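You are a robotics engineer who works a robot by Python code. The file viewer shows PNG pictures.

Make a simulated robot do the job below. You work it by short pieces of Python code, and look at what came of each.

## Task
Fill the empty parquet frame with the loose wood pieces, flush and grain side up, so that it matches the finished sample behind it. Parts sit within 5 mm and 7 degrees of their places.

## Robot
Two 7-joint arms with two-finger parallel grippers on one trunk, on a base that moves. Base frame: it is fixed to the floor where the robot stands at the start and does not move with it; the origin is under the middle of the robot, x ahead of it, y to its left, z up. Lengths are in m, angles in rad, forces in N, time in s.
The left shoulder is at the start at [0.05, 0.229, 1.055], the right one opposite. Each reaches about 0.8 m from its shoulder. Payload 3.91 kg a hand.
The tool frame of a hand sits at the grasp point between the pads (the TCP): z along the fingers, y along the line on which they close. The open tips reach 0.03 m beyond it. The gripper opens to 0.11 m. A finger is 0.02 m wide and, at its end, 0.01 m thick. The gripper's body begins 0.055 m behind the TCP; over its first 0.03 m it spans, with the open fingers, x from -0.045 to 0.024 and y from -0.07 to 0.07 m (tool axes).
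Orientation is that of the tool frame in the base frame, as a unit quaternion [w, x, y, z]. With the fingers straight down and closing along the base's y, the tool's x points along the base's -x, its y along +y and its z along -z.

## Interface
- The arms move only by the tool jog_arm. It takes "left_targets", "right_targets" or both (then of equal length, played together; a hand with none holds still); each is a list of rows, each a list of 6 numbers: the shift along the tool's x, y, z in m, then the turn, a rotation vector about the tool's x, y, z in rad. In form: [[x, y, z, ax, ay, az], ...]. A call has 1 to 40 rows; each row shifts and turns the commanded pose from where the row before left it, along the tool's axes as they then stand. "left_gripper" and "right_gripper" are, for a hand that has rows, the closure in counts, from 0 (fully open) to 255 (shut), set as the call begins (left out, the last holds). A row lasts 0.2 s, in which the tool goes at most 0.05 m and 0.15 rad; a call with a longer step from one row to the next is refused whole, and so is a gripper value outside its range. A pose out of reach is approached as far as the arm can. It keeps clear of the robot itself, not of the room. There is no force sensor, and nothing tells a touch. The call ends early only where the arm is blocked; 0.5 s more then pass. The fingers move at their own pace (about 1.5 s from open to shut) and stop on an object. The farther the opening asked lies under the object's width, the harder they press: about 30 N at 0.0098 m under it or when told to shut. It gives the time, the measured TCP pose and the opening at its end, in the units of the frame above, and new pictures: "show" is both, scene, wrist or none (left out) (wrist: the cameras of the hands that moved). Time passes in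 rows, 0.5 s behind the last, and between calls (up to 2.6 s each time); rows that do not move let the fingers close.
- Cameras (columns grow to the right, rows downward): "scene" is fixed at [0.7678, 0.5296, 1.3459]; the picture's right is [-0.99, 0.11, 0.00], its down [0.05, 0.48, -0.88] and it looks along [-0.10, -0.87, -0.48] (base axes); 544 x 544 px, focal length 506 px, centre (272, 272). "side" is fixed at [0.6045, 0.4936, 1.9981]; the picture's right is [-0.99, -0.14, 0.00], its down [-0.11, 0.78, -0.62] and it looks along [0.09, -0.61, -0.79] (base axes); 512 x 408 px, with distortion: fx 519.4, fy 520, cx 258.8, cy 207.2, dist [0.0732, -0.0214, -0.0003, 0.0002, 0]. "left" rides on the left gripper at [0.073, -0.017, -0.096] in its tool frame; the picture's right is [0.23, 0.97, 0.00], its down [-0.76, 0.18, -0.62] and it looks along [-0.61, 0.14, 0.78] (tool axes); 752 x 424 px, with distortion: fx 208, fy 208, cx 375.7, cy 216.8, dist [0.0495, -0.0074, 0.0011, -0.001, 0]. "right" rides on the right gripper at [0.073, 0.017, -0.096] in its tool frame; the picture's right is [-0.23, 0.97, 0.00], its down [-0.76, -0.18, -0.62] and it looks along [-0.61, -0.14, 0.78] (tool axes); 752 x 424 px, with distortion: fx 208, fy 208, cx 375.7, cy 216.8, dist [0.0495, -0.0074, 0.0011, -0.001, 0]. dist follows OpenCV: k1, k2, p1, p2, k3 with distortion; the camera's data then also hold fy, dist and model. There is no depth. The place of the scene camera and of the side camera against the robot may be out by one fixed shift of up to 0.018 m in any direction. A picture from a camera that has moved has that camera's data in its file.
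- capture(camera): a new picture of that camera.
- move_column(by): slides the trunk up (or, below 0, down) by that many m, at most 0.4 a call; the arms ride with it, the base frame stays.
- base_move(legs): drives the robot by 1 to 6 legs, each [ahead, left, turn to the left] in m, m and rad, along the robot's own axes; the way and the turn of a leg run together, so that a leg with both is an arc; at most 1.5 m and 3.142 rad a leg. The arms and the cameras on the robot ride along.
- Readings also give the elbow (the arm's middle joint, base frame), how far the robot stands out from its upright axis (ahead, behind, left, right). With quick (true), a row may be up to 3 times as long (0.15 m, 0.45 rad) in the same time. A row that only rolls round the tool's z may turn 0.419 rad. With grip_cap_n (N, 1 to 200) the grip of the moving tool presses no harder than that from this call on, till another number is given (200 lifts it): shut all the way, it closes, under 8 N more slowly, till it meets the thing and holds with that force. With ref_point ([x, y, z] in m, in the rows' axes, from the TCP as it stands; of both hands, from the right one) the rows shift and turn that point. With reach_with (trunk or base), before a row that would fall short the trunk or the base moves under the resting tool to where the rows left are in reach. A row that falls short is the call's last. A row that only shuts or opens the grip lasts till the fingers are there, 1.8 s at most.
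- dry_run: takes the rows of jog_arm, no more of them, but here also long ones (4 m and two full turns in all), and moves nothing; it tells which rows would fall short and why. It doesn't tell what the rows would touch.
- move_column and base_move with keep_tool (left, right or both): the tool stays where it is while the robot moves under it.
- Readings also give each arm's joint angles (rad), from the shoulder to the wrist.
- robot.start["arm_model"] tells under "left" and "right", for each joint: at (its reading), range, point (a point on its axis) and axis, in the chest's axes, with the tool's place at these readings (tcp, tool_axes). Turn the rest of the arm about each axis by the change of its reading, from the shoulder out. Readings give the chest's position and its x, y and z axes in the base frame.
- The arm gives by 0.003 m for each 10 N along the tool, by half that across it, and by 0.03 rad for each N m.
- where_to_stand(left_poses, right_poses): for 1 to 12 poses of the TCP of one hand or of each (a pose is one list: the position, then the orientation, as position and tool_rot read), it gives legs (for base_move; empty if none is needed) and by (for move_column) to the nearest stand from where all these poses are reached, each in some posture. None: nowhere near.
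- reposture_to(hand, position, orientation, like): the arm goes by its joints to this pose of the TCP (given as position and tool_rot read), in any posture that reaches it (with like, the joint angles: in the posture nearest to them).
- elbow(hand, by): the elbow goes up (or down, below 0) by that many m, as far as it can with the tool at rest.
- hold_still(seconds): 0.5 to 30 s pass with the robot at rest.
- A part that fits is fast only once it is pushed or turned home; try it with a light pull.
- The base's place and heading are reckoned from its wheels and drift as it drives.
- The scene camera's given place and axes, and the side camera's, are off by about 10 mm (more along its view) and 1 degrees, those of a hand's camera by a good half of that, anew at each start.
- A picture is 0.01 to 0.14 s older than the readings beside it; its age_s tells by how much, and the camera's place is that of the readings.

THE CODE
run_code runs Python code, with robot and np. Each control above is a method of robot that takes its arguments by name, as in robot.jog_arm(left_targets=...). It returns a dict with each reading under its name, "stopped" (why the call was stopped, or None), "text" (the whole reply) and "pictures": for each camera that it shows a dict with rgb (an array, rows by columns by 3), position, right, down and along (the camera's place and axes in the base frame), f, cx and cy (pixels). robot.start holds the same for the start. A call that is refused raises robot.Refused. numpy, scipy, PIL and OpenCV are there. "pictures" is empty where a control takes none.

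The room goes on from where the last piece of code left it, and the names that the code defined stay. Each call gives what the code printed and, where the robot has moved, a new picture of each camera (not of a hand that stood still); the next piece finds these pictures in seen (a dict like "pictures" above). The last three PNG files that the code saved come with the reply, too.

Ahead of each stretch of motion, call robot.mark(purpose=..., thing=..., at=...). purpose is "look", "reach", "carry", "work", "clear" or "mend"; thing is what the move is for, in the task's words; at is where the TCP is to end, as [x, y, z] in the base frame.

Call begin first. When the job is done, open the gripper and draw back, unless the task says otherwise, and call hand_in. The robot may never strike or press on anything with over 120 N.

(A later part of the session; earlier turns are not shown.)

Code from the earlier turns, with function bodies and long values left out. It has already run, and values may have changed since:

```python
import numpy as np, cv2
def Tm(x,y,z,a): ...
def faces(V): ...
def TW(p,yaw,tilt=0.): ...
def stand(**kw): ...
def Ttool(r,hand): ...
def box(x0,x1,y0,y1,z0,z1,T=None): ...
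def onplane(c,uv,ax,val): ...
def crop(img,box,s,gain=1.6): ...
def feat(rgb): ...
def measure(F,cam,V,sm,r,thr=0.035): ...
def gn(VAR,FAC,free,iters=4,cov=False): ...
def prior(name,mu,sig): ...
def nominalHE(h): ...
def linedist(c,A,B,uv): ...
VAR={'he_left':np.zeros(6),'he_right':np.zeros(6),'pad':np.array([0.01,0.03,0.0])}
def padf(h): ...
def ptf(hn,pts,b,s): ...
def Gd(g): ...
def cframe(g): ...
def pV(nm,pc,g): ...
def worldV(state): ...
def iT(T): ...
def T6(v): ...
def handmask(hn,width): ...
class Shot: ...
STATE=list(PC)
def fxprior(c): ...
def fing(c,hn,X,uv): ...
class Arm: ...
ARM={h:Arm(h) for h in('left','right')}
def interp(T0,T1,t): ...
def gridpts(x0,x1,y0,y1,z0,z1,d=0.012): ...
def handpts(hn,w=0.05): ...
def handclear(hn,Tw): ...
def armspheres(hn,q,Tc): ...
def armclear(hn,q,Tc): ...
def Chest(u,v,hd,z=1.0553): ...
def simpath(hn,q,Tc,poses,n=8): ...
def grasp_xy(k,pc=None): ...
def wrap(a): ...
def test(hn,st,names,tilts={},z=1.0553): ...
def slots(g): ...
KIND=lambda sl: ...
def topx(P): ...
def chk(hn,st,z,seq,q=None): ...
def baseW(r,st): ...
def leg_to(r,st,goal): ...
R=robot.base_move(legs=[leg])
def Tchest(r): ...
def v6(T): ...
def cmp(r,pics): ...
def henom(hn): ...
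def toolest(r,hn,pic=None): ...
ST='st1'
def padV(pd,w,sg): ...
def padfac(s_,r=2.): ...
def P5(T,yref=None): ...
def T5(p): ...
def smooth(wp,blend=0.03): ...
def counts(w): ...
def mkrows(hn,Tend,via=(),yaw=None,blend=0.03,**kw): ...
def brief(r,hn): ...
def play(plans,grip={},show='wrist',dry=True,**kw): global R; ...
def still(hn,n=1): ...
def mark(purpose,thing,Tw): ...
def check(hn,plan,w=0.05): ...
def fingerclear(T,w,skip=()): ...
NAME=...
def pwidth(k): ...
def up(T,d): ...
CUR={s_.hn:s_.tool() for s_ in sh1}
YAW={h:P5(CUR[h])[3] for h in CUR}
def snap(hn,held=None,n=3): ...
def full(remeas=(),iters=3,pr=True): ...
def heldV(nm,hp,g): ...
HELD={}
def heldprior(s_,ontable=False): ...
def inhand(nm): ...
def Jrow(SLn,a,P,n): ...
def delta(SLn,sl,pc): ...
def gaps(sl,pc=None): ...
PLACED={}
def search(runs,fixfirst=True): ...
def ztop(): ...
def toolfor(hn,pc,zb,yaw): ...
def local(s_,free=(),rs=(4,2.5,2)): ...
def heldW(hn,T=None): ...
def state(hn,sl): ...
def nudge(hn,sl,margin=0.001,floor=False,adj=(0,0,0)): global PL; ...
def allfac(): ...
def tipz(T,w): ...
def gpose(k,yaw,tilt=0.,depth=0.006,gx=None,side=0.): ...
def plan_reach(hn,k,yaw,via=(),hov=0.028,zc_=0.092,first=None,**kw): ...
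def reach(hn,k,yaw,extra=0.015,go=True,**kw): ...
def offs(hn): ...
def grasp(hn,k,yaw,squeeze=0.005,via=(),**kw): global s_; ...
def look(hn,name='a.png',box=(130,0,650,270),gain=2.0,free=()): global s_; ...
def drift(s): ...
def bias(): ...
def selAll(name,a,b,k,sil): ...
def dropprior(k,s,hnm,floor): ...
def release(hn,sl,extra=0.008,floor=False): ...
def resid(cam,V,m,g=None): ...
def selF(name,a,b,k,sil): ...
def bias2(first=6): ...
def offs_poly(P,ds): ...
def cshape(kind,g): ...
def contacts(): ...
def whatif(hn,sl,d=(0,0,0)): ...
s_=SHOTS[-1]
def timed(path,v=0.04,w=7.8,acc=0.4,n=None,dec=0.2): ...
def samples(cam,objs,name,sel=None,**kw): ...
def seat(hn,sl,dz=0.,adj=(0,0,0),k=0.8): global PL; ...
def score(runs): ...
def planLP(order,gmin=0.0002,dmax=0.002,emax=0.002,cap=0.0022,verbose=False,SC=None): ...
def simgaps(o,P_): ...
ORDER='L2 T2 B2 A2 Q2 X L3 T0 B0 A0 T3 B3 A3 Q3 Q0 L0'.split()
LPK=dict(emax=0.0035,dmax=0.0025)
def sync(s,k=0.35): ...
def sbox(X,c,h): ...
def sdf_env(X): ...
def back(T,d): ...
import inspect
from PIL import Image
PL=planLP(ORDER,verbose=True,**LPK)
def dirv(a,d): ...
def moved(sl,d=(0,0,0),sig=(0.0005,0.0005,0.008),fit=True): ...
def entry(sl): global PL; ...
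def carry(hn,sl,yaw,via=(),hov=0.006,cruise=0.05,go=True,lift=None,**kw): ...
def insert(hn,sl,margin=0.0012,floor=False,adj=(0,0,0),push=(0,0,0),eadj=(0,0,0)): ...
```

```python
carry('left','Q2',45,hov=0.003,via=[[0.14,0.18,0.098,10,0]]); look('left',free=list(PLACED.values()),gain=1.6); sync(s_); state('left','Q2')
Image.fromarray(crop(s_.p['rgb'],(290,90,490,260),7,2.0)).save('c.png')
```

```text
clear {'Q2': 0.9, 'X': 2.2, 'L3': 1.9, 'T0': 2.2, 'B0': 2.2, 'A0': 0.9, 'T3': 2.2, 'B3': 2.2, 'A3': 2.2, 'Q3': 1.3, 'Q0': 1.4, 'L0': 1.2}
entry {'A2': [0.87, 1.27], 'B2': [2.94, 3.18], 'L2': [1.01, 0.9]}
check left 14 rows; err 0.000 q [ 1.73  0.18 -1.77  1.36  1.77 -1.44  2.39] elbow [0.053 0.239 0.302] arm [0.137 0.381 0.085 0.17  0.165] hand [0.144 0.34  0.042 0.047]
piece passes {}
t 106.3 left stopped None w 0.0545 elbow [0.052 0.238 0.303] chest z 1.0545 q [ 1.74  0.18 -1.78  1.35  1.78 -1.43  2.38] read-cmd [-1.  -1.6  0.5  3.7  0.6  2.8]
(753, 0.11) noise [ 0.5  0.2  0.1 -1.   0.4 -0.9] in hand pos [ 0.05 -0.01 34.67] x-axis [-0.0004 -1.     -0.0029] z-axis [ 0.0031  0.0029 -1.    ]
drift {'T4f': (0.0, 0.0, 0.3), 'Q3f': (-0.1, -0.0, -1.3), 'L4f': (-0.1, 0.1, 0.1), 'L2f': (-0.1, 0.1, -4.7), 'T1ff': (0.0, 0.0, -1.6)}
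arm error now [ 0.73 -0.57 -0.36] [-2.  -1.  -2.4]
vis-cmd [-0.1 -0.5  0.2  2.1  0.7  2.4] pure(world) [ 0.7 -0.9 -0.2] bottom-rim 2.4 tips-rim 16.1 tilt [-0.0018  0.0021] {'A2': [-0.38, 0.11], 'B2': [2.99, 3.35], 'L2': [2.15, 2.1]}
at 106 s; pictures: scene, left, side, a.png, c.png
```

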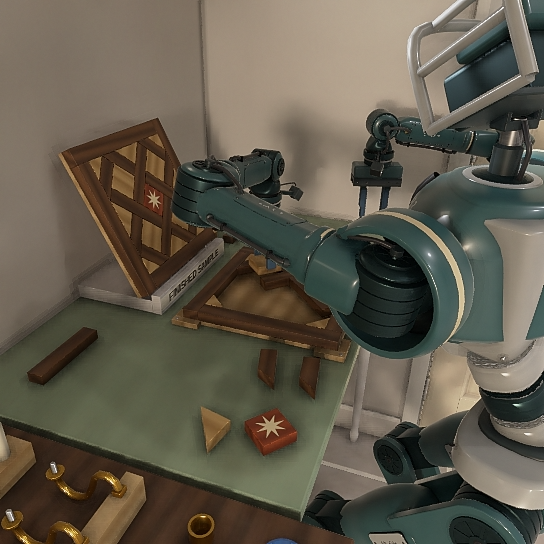

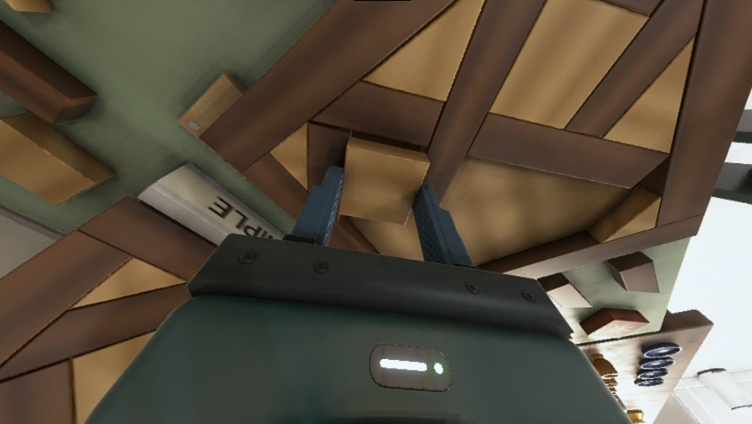

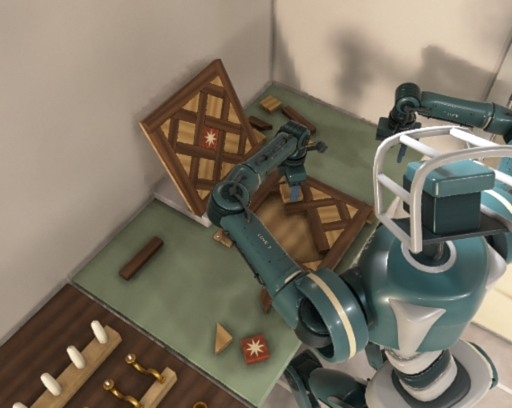

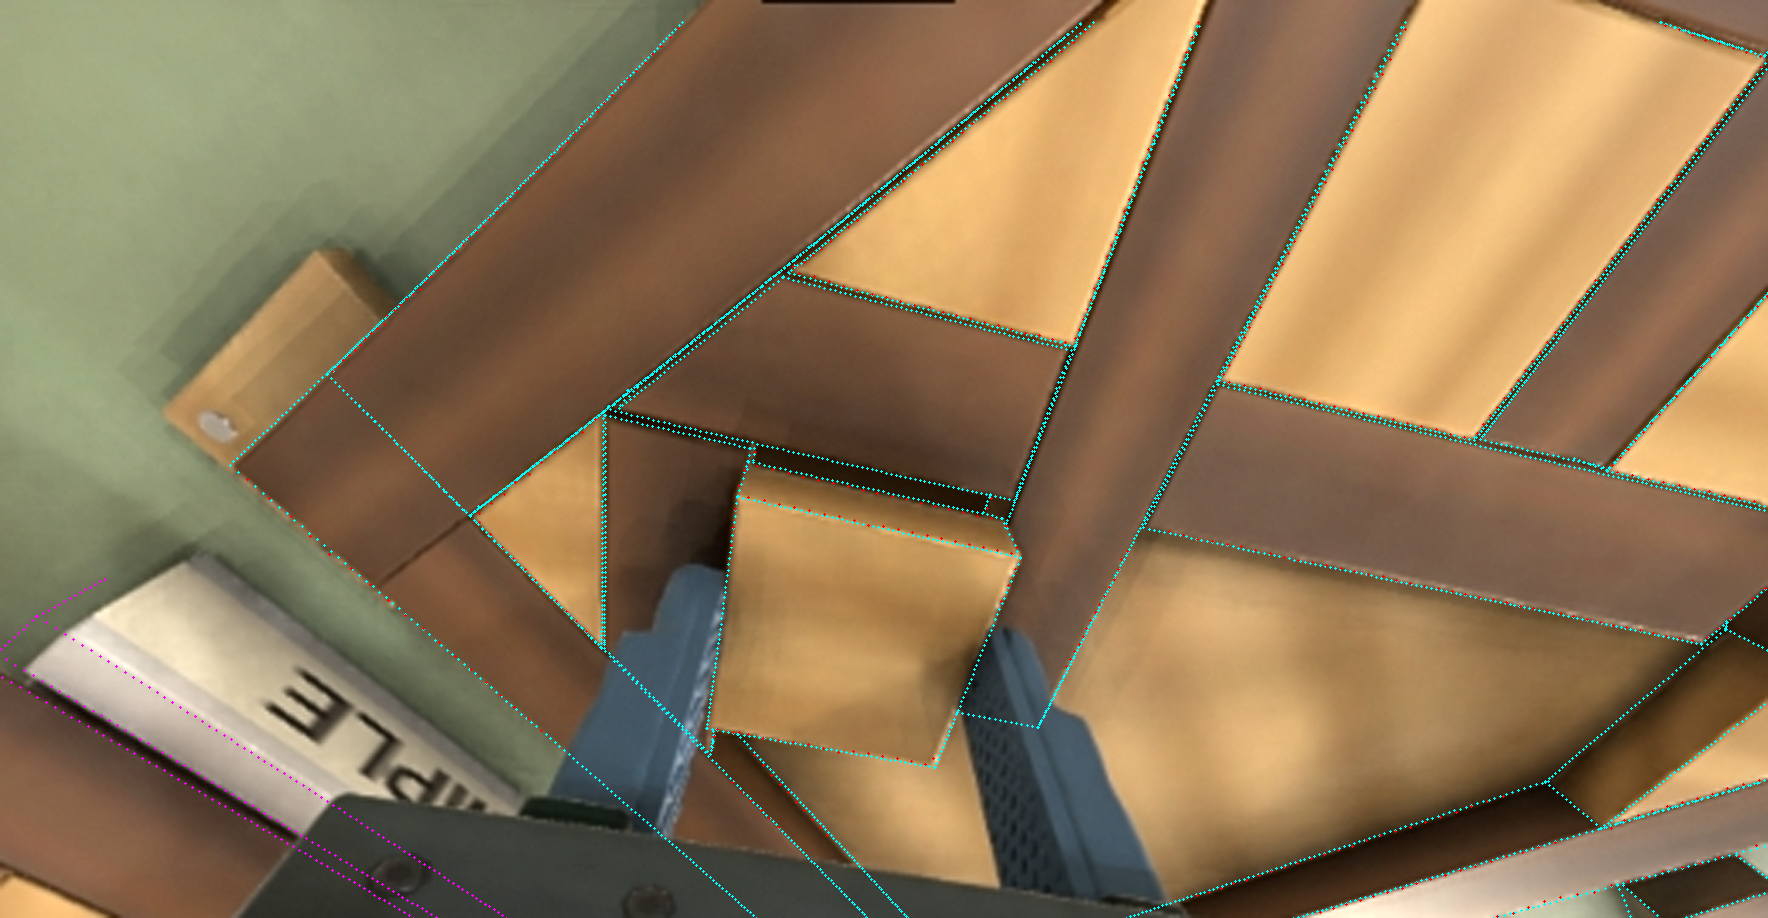

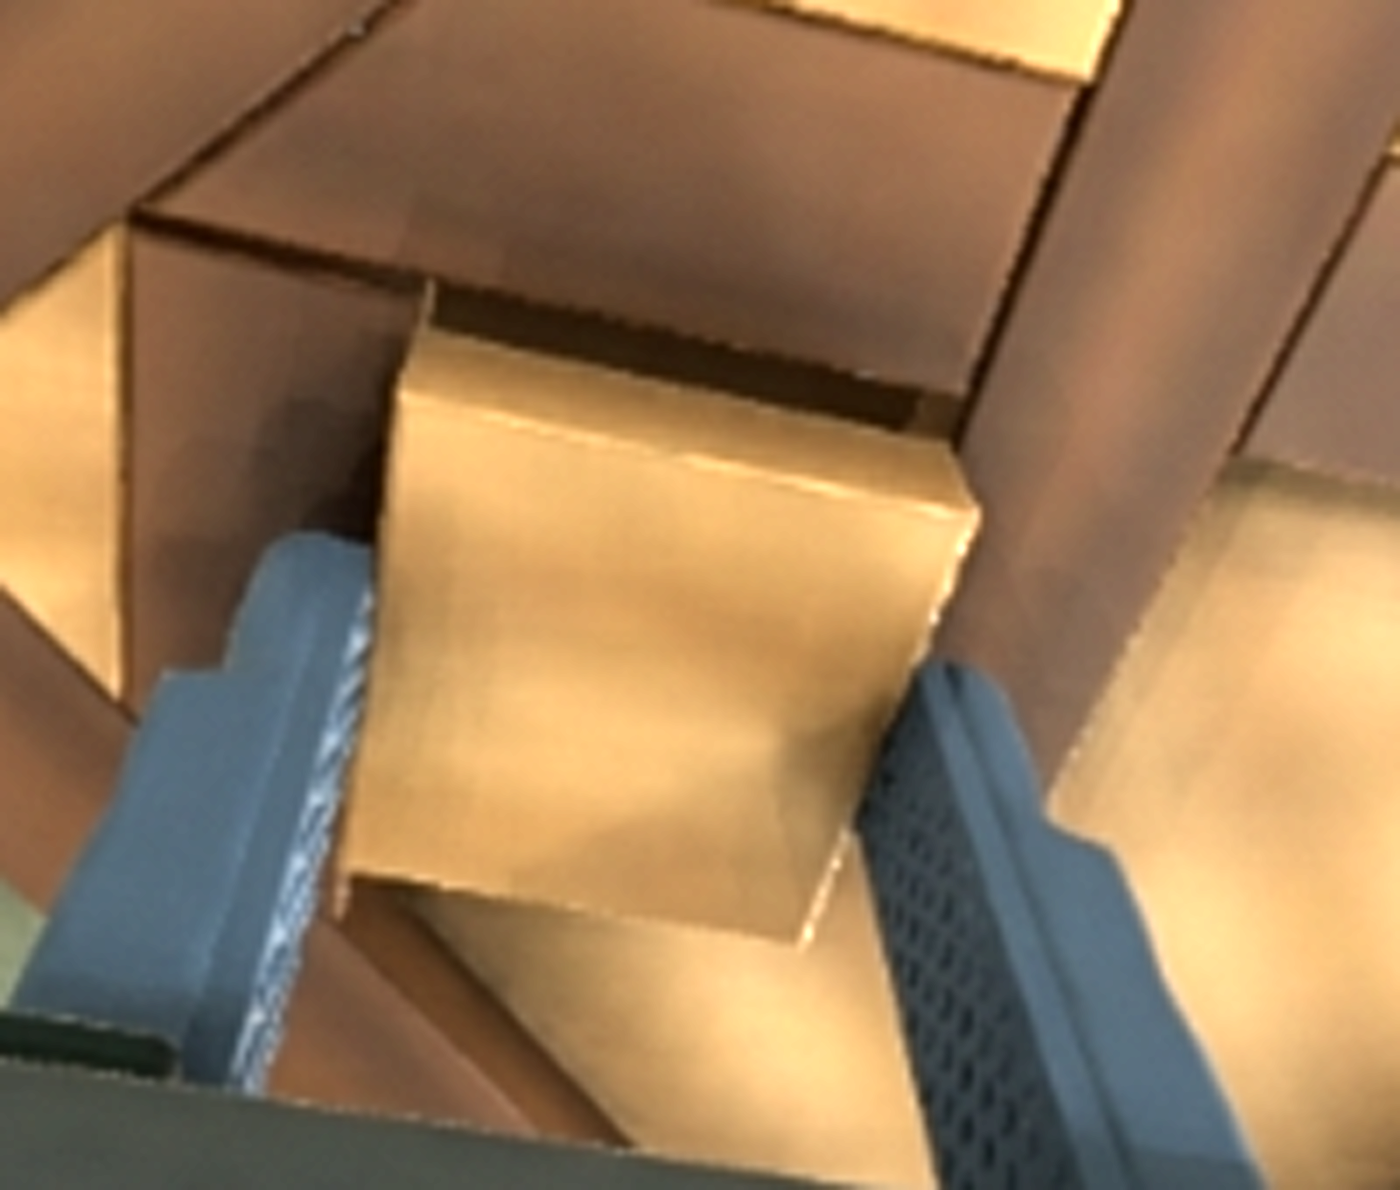

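```python
def nudge(hn,sl,dz=0.,k=0.8,adj=(0,0,0)):
    T=s_.tool(); pc,en=entry(sl); pe=pc+np.r_[en,0]+np.array(adj); now=heldW(hn,T)[0]; d=delta({sl:now},sl,pe)
    dt=T[:3,:3].T@np.r_[k*d[:2],-dz]; row=np.r_[dt,T[:3,:3].T@[0,0,0.6*d[2]]]; print('nudge',(row*1e3).round(1),gaps(sl,pe))
    play({hn:([[float(x) for x in row]],[CUR[hn]@T6(row)],YAW[hn])},show=None,dry=False)
    look(hn,free=list(PLACED.values()),gain=1.6); sync(s_); state(hn,sl)
nudge('left','Q2',dz=0.001,k=0.75)
```

```text
clear {'Q2': 0.9, 'X': 2.2, 'L3': 1.9, 'T0': 2.2, 'B0': 2.2, 'A0': 0.8, 'T3': 2.2, 'B3': 2.2, 'A3': 2.2, 'Q3': 1.3, 'Q0': 1.4, 'L0': 1.2}
nudge [ 0.   0.9  1.   0.   0.  -1.2] {'A2': [0.85, 1.23], 'B2': [2.98, 3.23], 'L2': [1.04, 0.88]}
t 106.8 left stopped None w 0.0545 elbow [0.052 0.238 0.303] chest z 1.0545 q [ 1.74  0.18 -1.78  1.36  1.78 -1.43  2.39] read-cmd [-0.2  0.  -0.6  3.5  0.9  4.8]
(745, 0.11) noise [ 0.4 -0.   0.  -1.   0.6 -1. ] in hand pos [ 0.05 -0.04 34.65] x-axis [-0.0006 -1.     -0.0031] z-axis [ 0.0031  0.0031 -1.    ]
drift {'T4f': (-0.0, 0.0, -0.1), 'Q3f': (-0.1, -0.0, -2.1), 'L4f': (-0.1, 0.1, -0.2), 'L2f': (-0.0, 0.0, -3.1), 'T1ff': (-0.0, -0.0, -1.3)}
arm error now [ 0.08 -0.32  0.26] [-1.6 -0.7 -3.4]
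vis-cmd [ 0.1 -0.1 -0.2  1.7  0.6  3.4] pure(world) [ 0.1 -0.7  0.6] bottom-rim 2.2 tips-rim 15.9 tilt [-0.0019  0.0023] {'A2': [1.07, 1.55], 'B2': [2.58, 2.94], 'L2': [0.72, 0.66]}
at 107 s; pictures: scene, side, a.png
```

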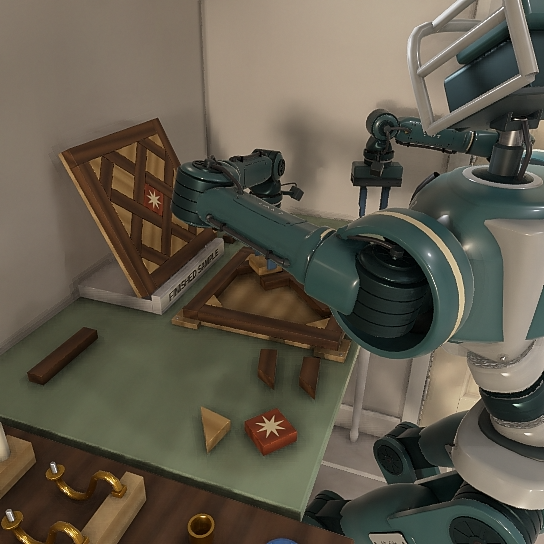

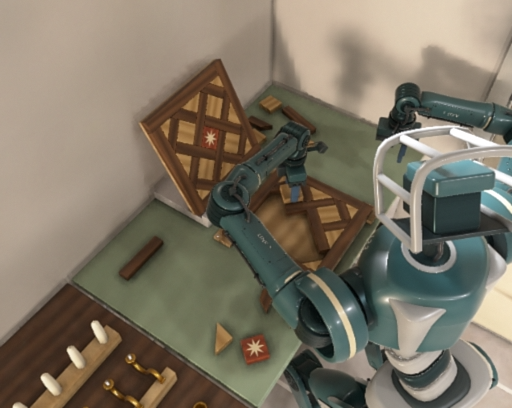

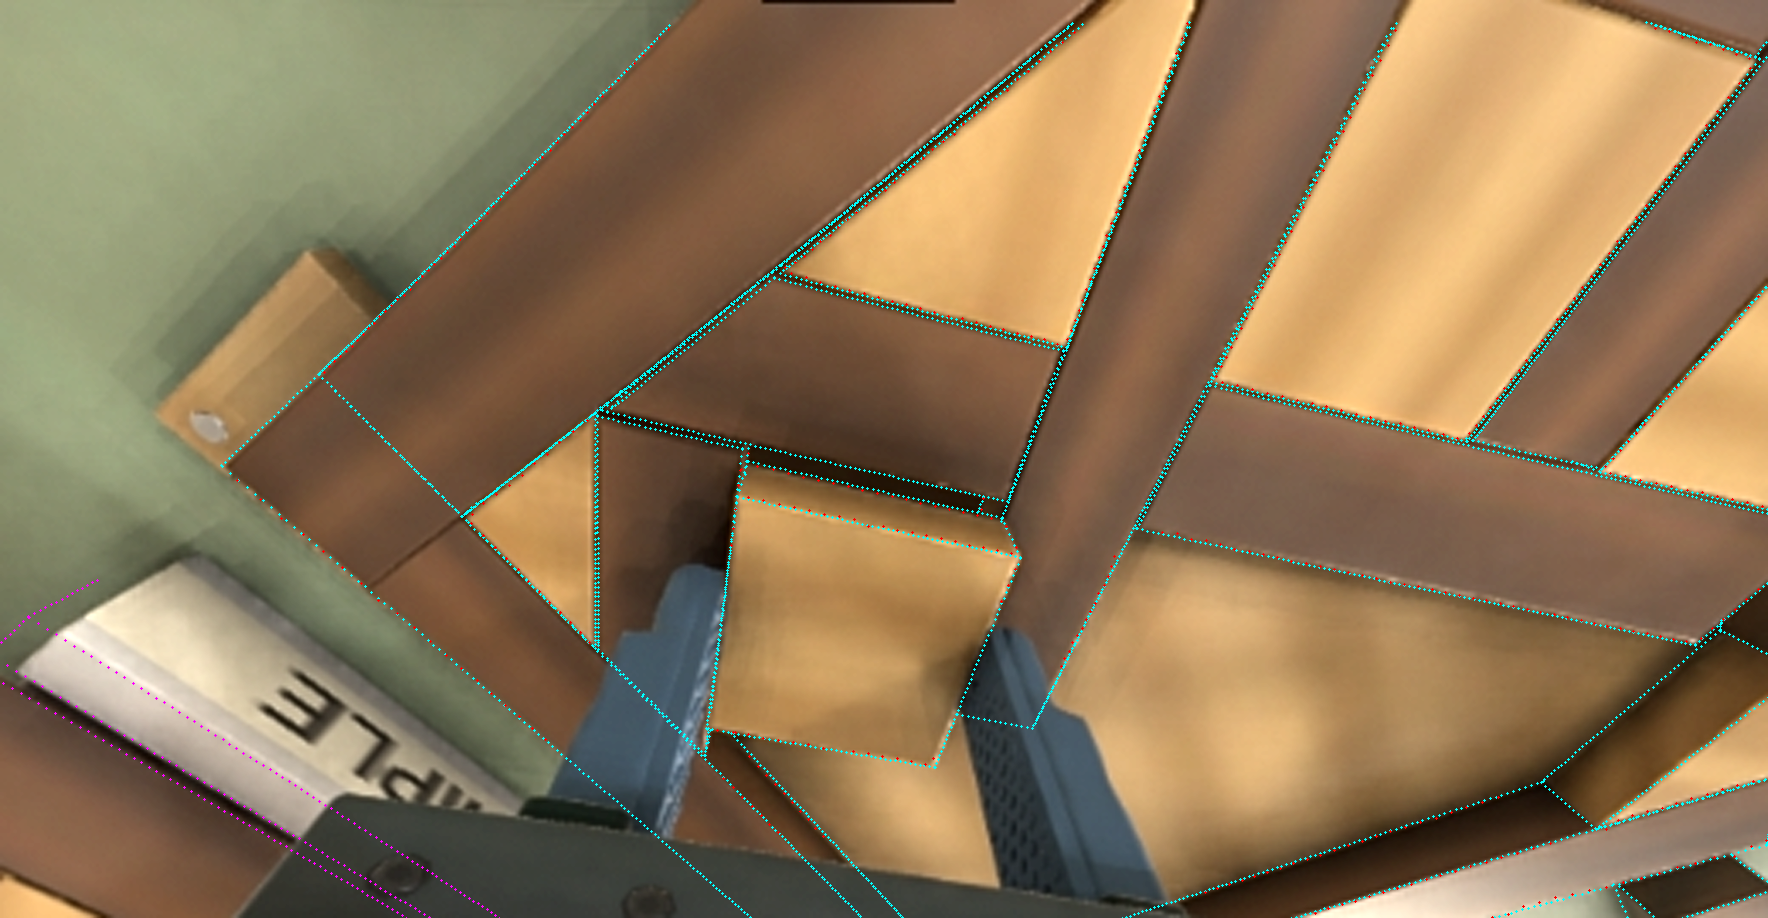

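```python
insert('left','Q2',margin=0.0015,push=dirv(-135,0.0003))
look('left',free=[]); state('left','Q2'); whatif('left','Q2')
```

```text
clear {'Q2': 0.9, 'X': 2.2, 'L3': 1.9, 'T0': 2.2, 'B0': 2.2, 'A0': 0.8, 'T3': 2.2, 'B3': 2.2, 'A3': 2.2, 'Q3': 1.3, 'Q0': 1.4, 'L0': 1.2}
now {'A2': [1.35, 1.65], 'B2': [2.79, 2.96], 'L2': [0.63, 0.37]} 
entry {'A2': [0.85, 1.23], 'B2': [2.97, 3.23], 'L2': [1.04, 0.88]} 
final {'A2': [0.86, 1.25], 'B2': [0.92, 1.18], 'L2': [1.03, 0.86]} drop 0.0080
t 108.2 left stopped None w 0.0545 elbow [0.056 0.238 0.294] chest z 1.0545 q [ 1.72  0.17 -1.79  1.36  1.76 -1.41  2.39] read-cmd [-0.1  0.  -0.2  4.   0.6  2.4]
(706, 0.12) noise [ 0.1 -0.1  0.1 -1.4  0.1  0.1] in hand pos [ 0.08 -0.05 34.63] x-axis [-0.001  -1.     -0.0032] z-axis [ 0.0034  0.0032 -1.    ]
drift {'T4f': (0.0, 0.0, 0.8), 'Q3f': (-0.1, -0.0, -1.0), 'L4f': (-0.1, 0.2, -0.8), 'L2f': (0.0, -0.0, -6.8), 'T1ff': (-0.0, -0.0, -1.8)}
vis-cmd [ 0.  -0.1 -0.3  2.3  0.1  1.8] pure(world) [ 0.1 -0.6  0.7] bottom-rim -11.8 tips-rim 1.9 tilt [-0.0019  0.0016] {'A2': [0.66, 1.13], 'B2': [0.84, 1.17], 'L2': [1.15, 1.06]}
offset [-0.1 -0.2 -1.4] clear {'X': 2.2, 'L3': 1.9, 'T0': 2.2, 'B0': 2.2, 'A0': 0.8, 'T3': 2.2, 'B3': 2.2, 'A3': 2.2, 'Q3': 1.3, 'Q0': 1.4, 'L0': 1.2}
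at 108 s; pictures: scene, left, side, a.png
```

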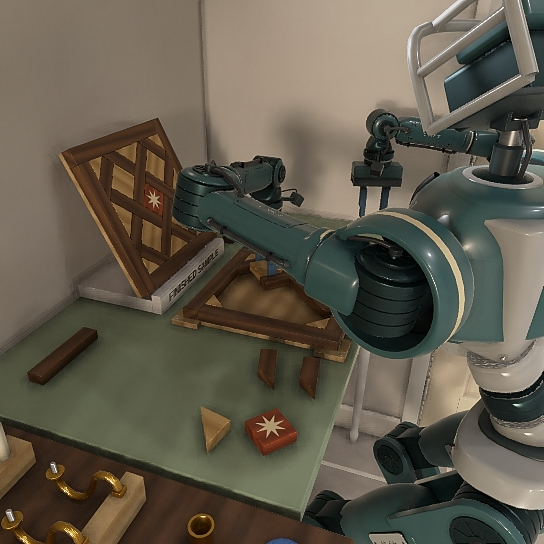

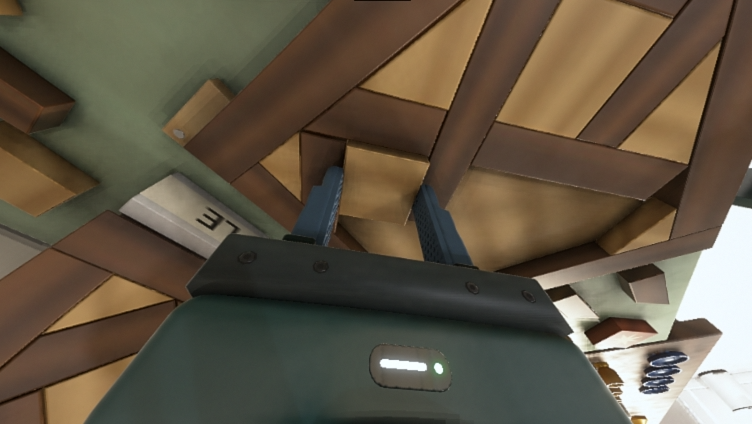

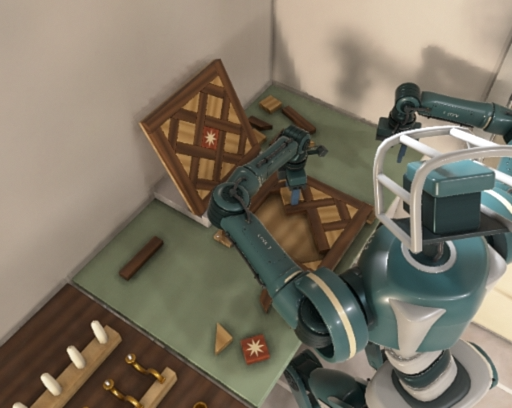

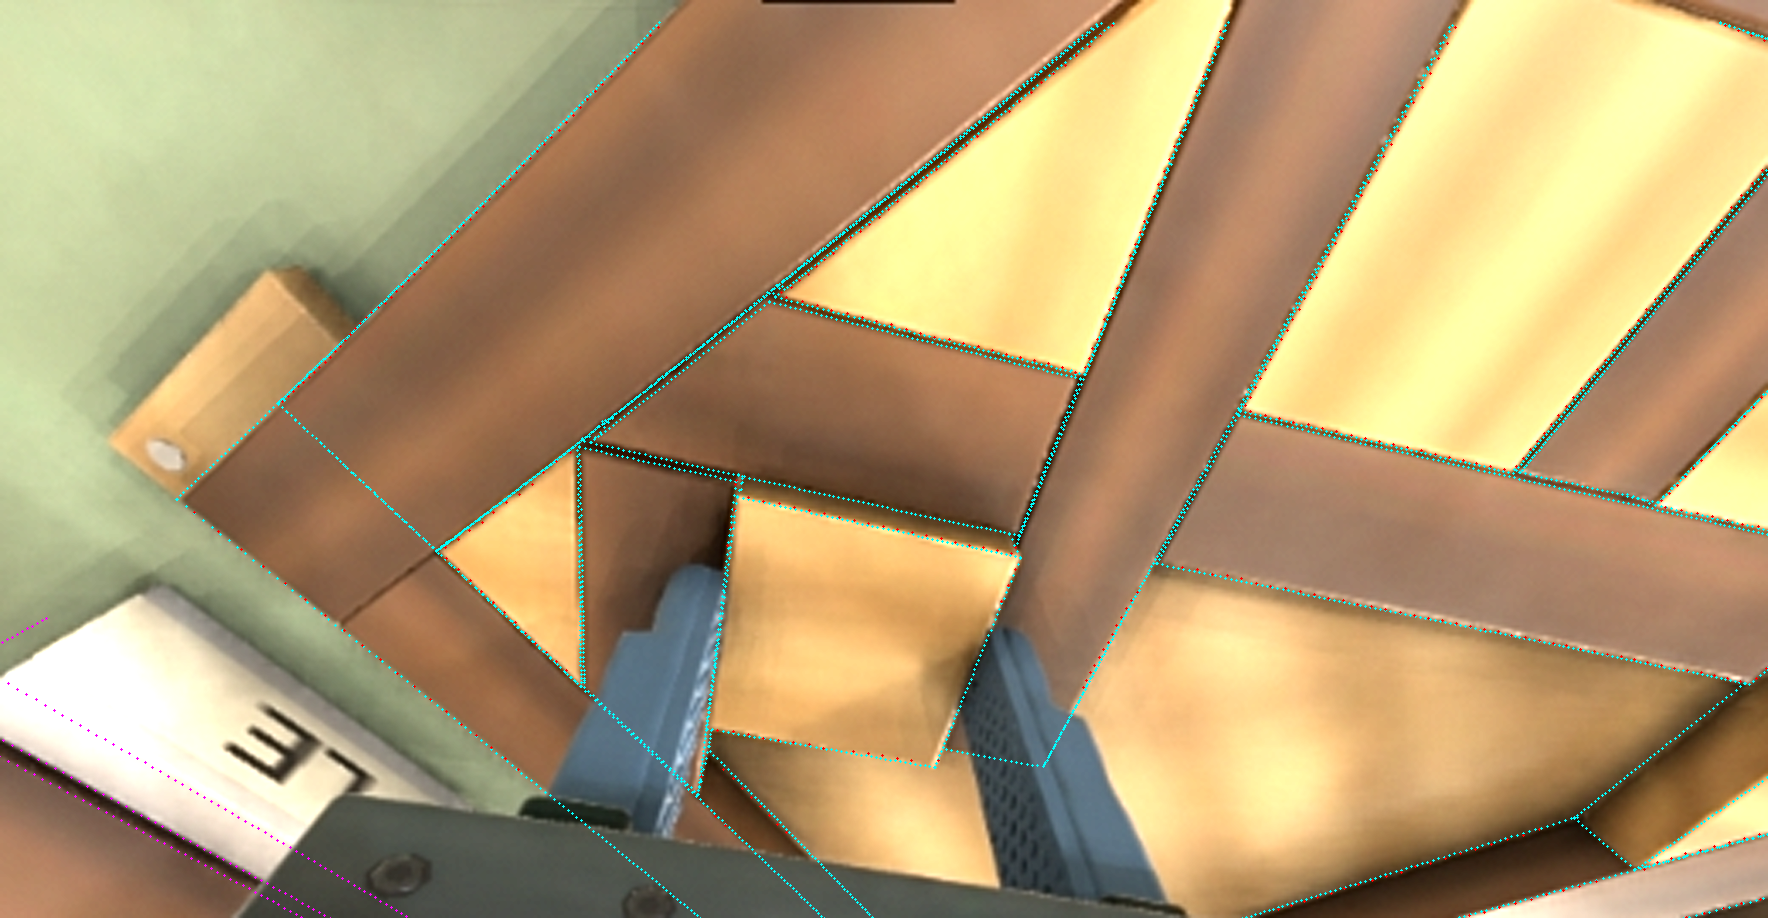

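```python
sync(s_); release('left','Q2',0.008)
sd=full([],pr=True)
for sl in PLACED: print(sl,gaps(sl))
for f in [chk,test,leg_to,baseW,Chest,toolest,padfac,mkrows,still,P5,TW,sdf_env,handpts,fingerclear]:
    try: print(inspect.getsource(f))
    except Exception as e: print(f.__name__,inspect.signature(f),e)
```

```text
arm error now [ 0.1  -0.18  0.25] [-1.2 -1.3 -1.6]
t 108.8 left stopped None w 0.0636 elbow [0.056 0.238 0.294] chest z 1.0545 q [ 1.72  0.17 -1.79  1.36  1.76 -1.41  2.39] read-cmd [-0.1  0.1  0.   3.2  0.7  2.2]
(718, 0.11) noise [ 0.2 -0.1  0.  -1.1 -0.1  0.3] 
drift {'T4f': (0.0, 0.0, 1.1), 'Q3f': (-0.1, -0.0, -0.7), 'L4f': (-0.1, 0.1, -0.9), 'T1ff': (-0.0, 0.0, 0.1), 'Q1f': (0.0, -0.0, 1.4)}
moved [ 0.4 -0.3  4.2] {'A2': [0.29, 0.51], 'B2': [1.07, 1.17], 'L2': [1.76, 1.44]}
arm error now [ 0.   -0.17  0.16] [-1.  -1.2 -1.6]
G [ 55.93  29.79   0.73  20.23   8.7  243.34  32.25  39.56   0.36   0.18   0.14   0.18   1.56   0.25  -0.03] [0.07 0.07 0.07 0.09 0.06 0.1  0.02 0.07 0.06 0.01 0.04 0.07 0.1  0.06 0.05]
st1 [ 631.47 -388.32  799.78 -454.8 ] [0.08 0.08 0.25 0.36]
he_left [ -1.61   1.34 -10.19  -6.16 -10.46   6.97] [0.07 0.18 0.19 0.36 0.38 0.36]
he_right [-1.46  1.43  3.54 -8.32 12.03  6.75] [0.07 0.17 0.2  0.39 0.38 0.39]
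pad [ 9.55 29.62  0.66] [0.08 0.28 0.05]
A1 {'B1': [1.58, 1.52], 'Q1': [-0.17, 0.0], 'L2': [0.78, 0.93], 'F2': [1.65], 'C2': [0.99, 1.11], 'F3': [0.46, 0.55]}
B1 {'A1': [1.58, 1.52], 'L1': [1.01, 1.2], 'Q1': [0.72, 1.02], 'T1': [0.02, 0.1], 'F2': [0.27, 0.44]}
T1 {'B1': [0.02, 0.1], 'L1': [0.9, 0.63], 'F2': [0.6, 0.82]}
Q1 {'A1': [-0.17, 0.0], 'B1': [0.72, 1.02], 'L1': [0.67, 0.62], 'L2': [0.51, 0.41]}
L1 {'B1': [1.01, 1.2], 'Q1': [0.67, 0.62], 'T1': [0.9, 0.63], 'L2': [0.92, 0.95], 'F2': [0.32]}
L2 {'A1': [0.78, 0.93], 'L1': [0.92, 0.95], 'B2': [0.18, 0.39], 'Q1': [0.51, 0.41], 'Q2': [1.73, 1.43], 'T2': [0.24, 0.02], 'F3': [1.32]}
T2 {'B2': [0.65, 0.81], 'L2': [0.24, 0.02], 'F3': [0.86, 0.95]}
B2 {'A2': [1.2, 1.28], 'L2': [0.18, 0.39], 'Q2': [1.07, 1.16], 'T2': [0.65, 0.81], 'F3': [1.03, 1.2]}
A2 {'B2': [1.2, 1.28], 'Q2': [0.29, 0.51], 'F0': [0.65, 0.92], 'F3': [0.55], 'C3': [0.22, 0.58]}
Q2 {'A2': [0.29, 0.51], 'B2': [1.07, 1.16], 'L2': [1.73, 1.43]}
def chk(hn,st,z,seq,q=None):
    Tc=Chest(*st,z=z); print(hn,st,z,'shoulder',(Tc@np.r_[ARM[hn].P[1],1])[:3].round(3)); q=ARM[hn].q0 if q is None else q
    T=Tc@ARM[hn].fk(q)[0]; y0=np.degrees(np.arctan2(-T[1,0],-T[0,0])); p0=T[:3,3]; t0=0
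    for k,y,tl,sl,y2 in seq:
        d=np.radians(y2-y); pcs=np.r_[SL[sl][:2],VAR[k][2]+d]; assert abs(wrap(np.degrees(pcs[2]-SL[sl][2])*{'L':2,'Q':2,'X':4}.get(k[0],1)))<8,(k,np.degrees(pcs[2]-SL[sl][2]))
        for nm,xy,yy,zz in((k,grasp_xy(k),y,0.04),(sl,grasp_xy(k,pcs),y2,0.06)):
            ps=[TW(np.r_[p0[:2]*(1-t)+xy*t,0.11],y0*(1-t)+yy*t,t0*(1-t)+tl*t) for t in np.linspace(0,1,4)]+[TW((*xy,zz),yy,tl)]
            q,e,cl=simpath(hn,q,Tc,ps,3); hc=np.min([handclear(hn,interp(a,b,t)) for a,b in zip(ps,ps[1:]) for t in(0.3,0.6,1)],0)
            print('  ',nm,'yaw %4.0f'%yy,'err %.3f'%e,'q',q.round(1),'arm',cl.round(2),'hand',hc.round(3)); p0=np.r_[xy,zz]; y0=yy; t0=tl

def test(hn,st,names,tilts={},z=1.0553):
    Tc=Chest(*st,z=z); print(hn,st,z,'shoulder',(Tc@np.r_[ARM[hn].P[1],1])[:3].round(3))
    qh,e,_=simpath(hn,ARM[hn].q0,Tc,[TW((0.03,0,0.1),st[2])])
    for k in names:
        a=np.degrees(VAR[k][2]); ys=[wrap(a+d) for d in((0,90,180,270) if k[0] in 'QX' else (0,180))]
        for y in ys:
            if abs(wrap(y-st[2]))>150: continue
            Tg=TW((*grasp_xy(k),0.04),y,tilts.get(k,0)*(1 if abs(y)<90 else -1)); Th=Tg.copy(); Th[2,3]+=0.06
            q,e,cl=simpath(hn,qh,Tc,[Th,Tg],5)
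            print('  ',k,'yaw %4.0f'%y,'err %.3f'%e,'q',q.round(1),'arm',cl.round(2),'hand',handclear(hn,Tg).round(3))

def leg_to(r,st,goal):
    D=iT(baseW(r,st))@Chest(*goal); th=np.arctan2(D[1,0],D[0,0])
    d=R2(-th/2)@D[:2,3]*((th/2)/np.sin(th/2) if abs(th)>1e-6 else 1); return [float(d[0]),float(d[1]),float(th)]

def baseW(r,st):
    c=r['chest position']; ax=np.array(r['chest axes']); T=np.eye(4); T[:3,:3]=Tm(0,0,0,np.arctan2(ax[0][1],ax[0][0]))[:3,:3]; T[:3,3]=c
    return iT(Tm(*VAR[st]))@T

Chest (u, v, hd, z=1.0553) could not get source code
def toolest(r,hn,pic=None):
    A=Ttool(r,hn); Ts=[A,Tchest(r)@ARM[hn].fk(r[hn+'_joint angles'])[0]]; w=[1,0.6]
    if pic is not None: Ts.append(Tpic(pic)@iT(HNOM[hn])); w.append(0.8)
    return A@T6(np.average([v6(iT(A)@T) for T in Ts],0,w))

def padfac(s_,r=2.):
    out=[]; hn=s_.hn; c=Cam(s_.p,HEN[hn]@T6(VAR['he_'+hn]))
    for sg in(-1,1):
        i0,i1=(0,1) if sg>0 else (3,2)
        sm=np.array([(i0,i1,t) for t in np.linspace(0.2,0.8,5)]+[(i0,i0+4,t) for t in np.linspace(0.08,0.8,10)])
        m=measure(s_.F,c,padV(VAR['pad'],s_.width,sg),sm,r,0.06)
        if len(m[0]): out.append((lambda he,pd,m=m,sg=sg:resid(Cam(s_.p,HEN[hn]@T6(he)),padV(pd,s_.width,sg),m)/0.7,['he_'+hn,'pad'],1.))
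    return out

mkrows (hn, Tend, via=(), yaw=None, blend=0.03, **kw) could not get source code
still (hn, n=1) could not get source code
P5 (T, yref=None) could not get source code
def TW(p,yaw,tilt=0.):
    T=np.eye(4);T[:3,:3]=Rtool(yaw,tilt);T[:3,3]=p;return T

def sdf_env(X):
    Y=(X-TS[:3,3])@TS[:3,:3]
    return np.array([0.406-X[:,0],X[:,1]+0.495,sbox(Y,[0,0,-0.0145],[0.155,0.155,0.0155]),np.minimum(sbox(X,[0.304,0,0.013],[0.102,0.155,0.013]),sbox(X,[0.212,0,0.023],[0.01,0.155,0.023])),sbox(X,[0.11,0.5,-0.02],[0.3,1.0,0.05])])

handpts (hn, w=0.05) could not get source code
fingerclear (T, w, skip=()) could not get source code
at 109 s; pictures: scene, left, side, b.png
```

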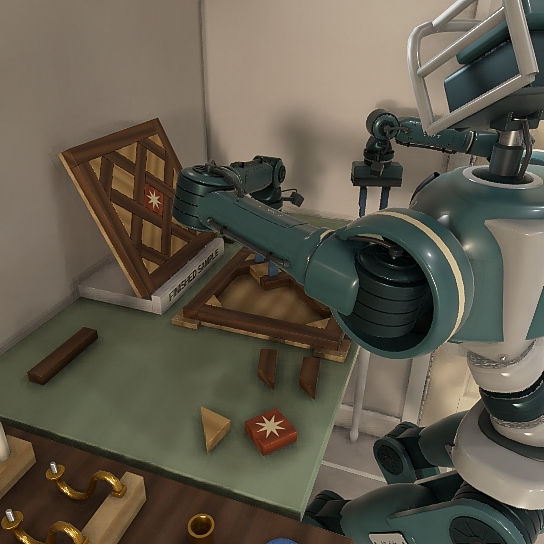

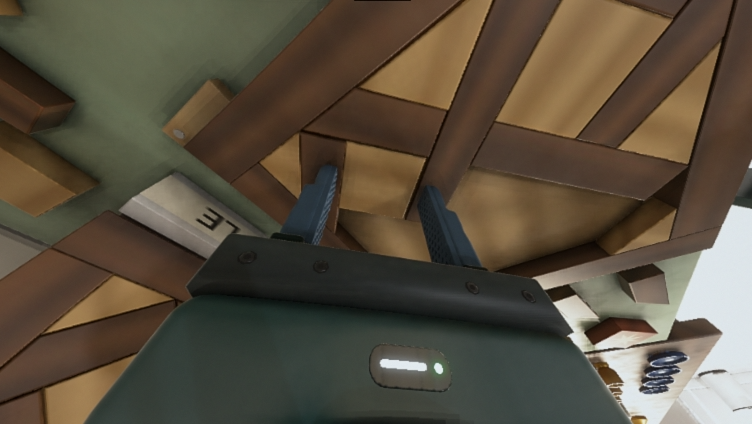

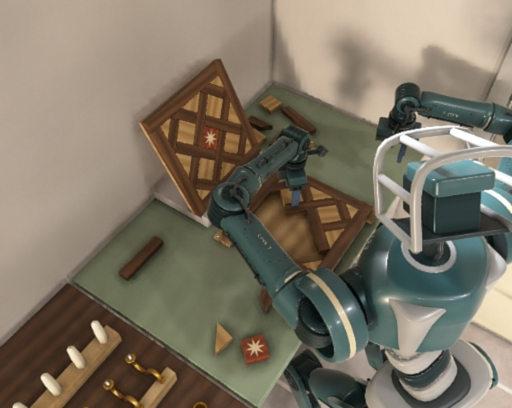

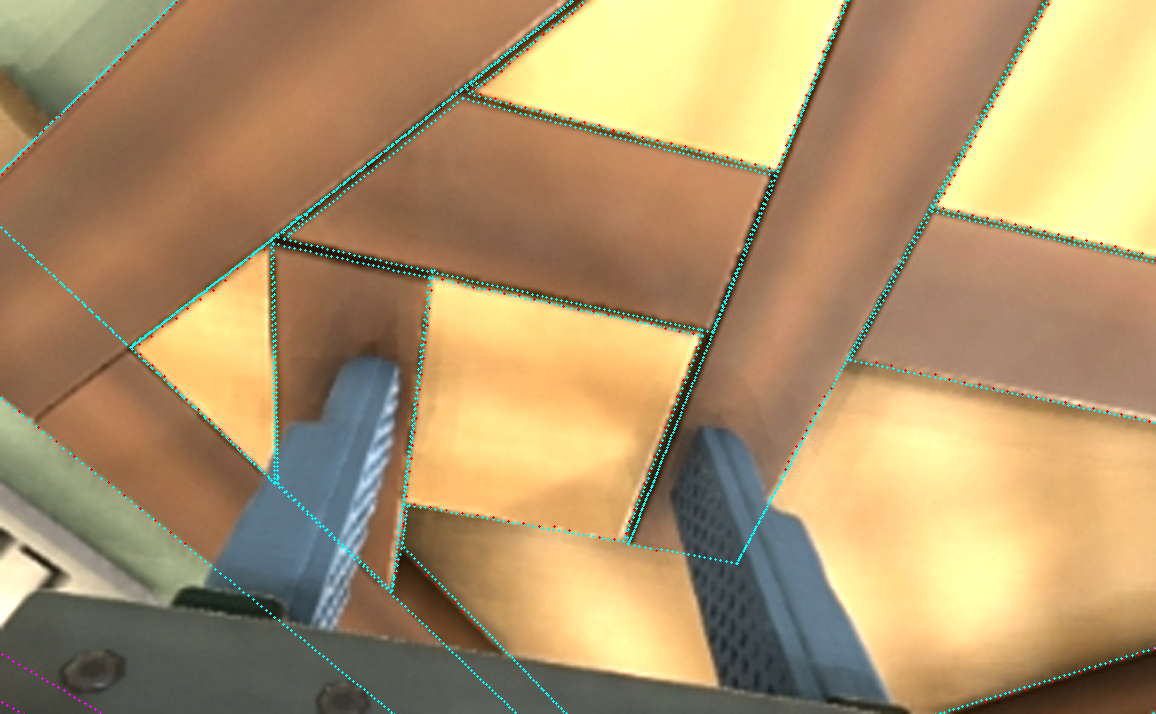

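```python
SL=slots(VAR['G'])
B_=baseW(R,ST); st=(B_[0,3],B_[1,3],np.degrees(np.arctan2(B_[1,0],B_[0,0]))); print(st)
for z in (1.23,1.27):
    chk('left',st,z,[('X',-39,0,'X',-45),('L1',-90,0,'L3',-45),('T2',-57,0,'T0',0),('S3',-75,0,'B0',-45),('S4',-81,0,'A0',45)],q=np.array(R['left_joint angles']))
print(ARM['left'].lo if hasattr(ARM['left'],'lo') else dir(ARM['left']))
print([ (j['range']) for j in robot.start['arm_model']['left']['joints']] if 'joints' in robot.start['arm_model']['left'] else robot.start['arm_model']['left'].keys())
```

```text
(np.float64(-0.38029603802007766), np.float64(0.15769647611683763), np.float64(-25.923924603443485))
left (np.float64(-0.38029603802007766), np.float64(0.15769647611683763), np.float64(-25.923924603443485)) 1.23 shoulder [-0.235  0.342  0.431]
   X yaw  -39 err 0.037 q [ 1.4  1.6 -2.6  2.5  0.6 -1.   1. ] arm [0.26 0.38 0.21 0.24 0.15] hand [0.306 0.391 0.157 0.134]
   X yaw  -45 err 0.037 q [ 1.3  0.3 -1.9  1.6  1.3 -1.2  1.1] arm [0.26 0.44 0.24 0.23 0.16] hand [0.347 0.436 0.181 0.158]
   L1 yaw  -90 err 0.000 q [ 1.3  0.9 -1.8  0.9  1.7 -1.1 -1. ] arm [0.06 0.44 0.1  0.2  0.15] hand [0.059 0.471 0.058 0.06 ]
   L3 yaw  -45 err 0.000 q [ 1.4  0.3 -1.9  1.4  1.4 -1.2  0.9] arm [0.06 0.44 0.09 0.19 0.17] hand [0.08  0.436 0.04  0.054]
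   T2 yaw  -57 err 0.000 q [ 1.5  1.6 -2.4  2.3  0.9 -0.9  0.3] arm [0.26 0.44 0.19 0.21 0.15] hand [0.295 0.476 0.147 0.125]
   T0 yaw    0 err 0.000 q [ 1.4  0.6 -2.   1.9  1.2 -1.1  1.9] arm [0.26 0.54 0.24 0.23 0.17] hand [0.359 0.539 0.194 0.171]
   S3 yaw  -75 err 0.000 q [ 1.5  0.9 -2.3  2.3  0.9 -1.   0.7] arm [0.26 0.54 0.25 0.24 0.15] hand [0.362 0.549 0.218 0.198]
   B0 yaw  -45 err 0.000 q [ 1.4  0.5 -2.1  2.   1.2 -1.1  1.3] arm [0.26 0.54 0.27 0.26 0.17] hand [0.381 0.531 0.213 0.19 ]
   S4 yaw  -81 err 0.022 q [ 1.3  0.8 -2.3  2.4  0.7 -1.2  0.9] arm [0.26 0.54 0.27 0.27 0.15] hand [0.389 0.547 0.238 0.214]
   A0 yaw   45 err 0.022 q [ 1.   0.5 -1.6  2.1  0.9 -1.5  2.8] arm [0.28 0.53 0.27 0.28 0.17] hand [0.442 0.487 0.271 0.248]
left (np.float64(-0.38029603802007766), np.float64(0.15769647611683763), np.float64(-25.923924603443485)) 1.27 shoulder [-0.235  0.342  0.471]
   X yaw  -39 err 0.010 q [ 1.3  1.4 -2.6  2.3  0.4 -0.9  1.2] arm [0.26 0.38 0.21 0.24 0.15] hand [0.306 0.391 0.157 0.134]
   X yaw  -45 err 0.010 q [ 1.4  0.2 -2.1  1.5  1.4 -1.   1.1] arm [0.26 0.44 0.24 0.23 0.17] hand [0.347 0.436 0.181 0.158]
   L1 yaw  -90 err 0.000 q [ 1.3  0.8 -2.   0.8  1.9 -1.  -1.1] arm [0.06 0.44 0.1  0.2  0.15] hand [0.059 0.471 0.058 0.06 ]
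   L3 yaw  -45 err 0.000 q [ 1.4  0.2 -2.1  1.3  1.5 -1.   0.8] arm [0.06 0.44 0.09 0.19 0.17] hand [0.08  0.436 0.04  0.054]
   T2 yaw  -57 err 0.000 q [ 1.5  1.4 -2.6  2.2  0.8 -0.8  0.5] arm [0.26 0.44 0.19 0.21 0.15] hand [0.295 0.476 0.147 0.125]
   T0 yaw    0 err 0.000 q [ 1.4  0.5 -2.1  1.8  1.2 -1.   1.9] arm [0.26 0.54 0.24 0.23 0.17] hand [0.359 0.539 0.194 0.171]
   S3 yaw  -75 err 0.000 q [ 1.5  0.8 -2.5  2.2  0.8 -0.9  0.9] arm [0.26 0.54 0.25 0.24 0.15] hand [0.362 0.549 0.218 0.198]
   B0 yaw  -45 err 0.000 q [ 1.4  0.4 -2.2  1.9  1.2 -1.   1.3] arm [0.26 0.54 0.27 0.26 0.17] hand [0.381 0.531 0.213 0.19 ]
   S4 yaw  -81 err 0.000 q [ 1.4  0.6 -2.5  2.3  0.6 -1.   1.1] arm [0.26 0.54 0.28 0.27 0.15] hand [0.389 0.547 0.238 0.214]
   A0 yaw   45 err 0.000 q [ 1.1  0.5 -1.9  2.   1.  -1.3  2.9] arm [0.27 0.53 0.28 0.3  0.17] hand [0.442 0.487 0.271 0.248]
['A', 'P', 'T0', '__class__', '__delattr__', '__dict__', '__dir__', '__doc__', '__eq__', '__firstlineno__', '__format__', '__ge__', '__getattribute__', '__getstate__', '__gt__', '__hash__', '__init__', '__init_subclass__', '__le__', '__lt__', '__module__', '__ne__', '__new__', '__reduce__', '__reduce_ex__', '__repr__', '__setattr__', '__sizeof__', '__static_attributes__', '__str__', '__subclasshook__', '__weakref__', 'fk', 'hn', 'ik', 'lim', 'q0']
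dict_keys(['at', 'range', 'point', 'axis', 'slides', 'tcp', 'tool_axes'])
at 109 s; pictures: none, as the robot has not moved
```

```python
print(NAME); 
Tg,_=gpose('X',-39); mark('reach',NAME['X'],Tg)
z0=R['chest position'][2]; old={h:iT(Tm(*VAR[ST]))@toolest(R,h) for h in('left','right')}
R=robot.move_column(by=0.22); print(R['stopped'],R['chest position'],R['left_joint angles'])
for h in('left','right'):
    T=iT(Tm(*VAR[ST]))@toolest(R,h); print(h,((T[:3,3]-old[h][:3,3])*1e3).round(1),(v6(iT(up(CUR[h],R['chest position'][2]-z0))@T)*1e3).round(1))
print(R['text'])
```

```text
{'S': 'short dark wood piece', 'L': 'long dark wood piece', 'Q': 'light square wood piece', 'T': 'light triangular wood piece', 'X': 'star wood piece'}
the arm was blocked (the scanner: something stands in the trunk's way); the commanded pose is now the measured one [0.3575, -0.0787, 1.2323] [1.721, 0.171, -1.794, 1.363, 1.761, -1.41, 2.393]
left [ -0.2   1.1 180. ] [-0.7  1.1 -2.   2.5  0.1  2.9]
right [ -0.7  -0.  179. ] [ 2.8 -0.1 -2.   0.7 -1.4 -1.2]
time_s: 112.8
left_position: [0.66, -0.4688, 1.0423]
left_tool_rot: [-0.002, -0.163, 0.987, -0.001]
left_width: 0.0636
left_joint angles: [1.721, 0.171, -1.794, 1.363, 1.761, -1.41, 2.393]
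left_elbow: [0.7833, -0.1984, 1.2764]
right_position: [0.3919, -0.5805, 1.1099]
right_tool_rot: [0.0, 0.743, 0.669, -0.001]
right_width: 0.0361
right_joint angles: [1.686, 1.093, -1.491, 1.953, -1.454, 1.719, -1.503]
right_elbow: [0.095, -0.5526, 1.2533]
trunk travel left (down, up): [-0.455, 0.048]
robot x, y, heading: [0.3586, -0.0786, -0.906]
stands out: [0.553, 0.295, 0.328, 0.559]
chest position: [0.3575, -0.0787, 1.2323]
chest axes: [[0.6159, -0.7878, 0.0], [0.7878, 0.6159, 0.0], [0.0, 0.0, 1.0]]
stopped: the arm was blocked (the scanner: something stands in the trunk's way); the commanded pose is now the measured one
at 113 s; pictures: scene, right, left, side
```

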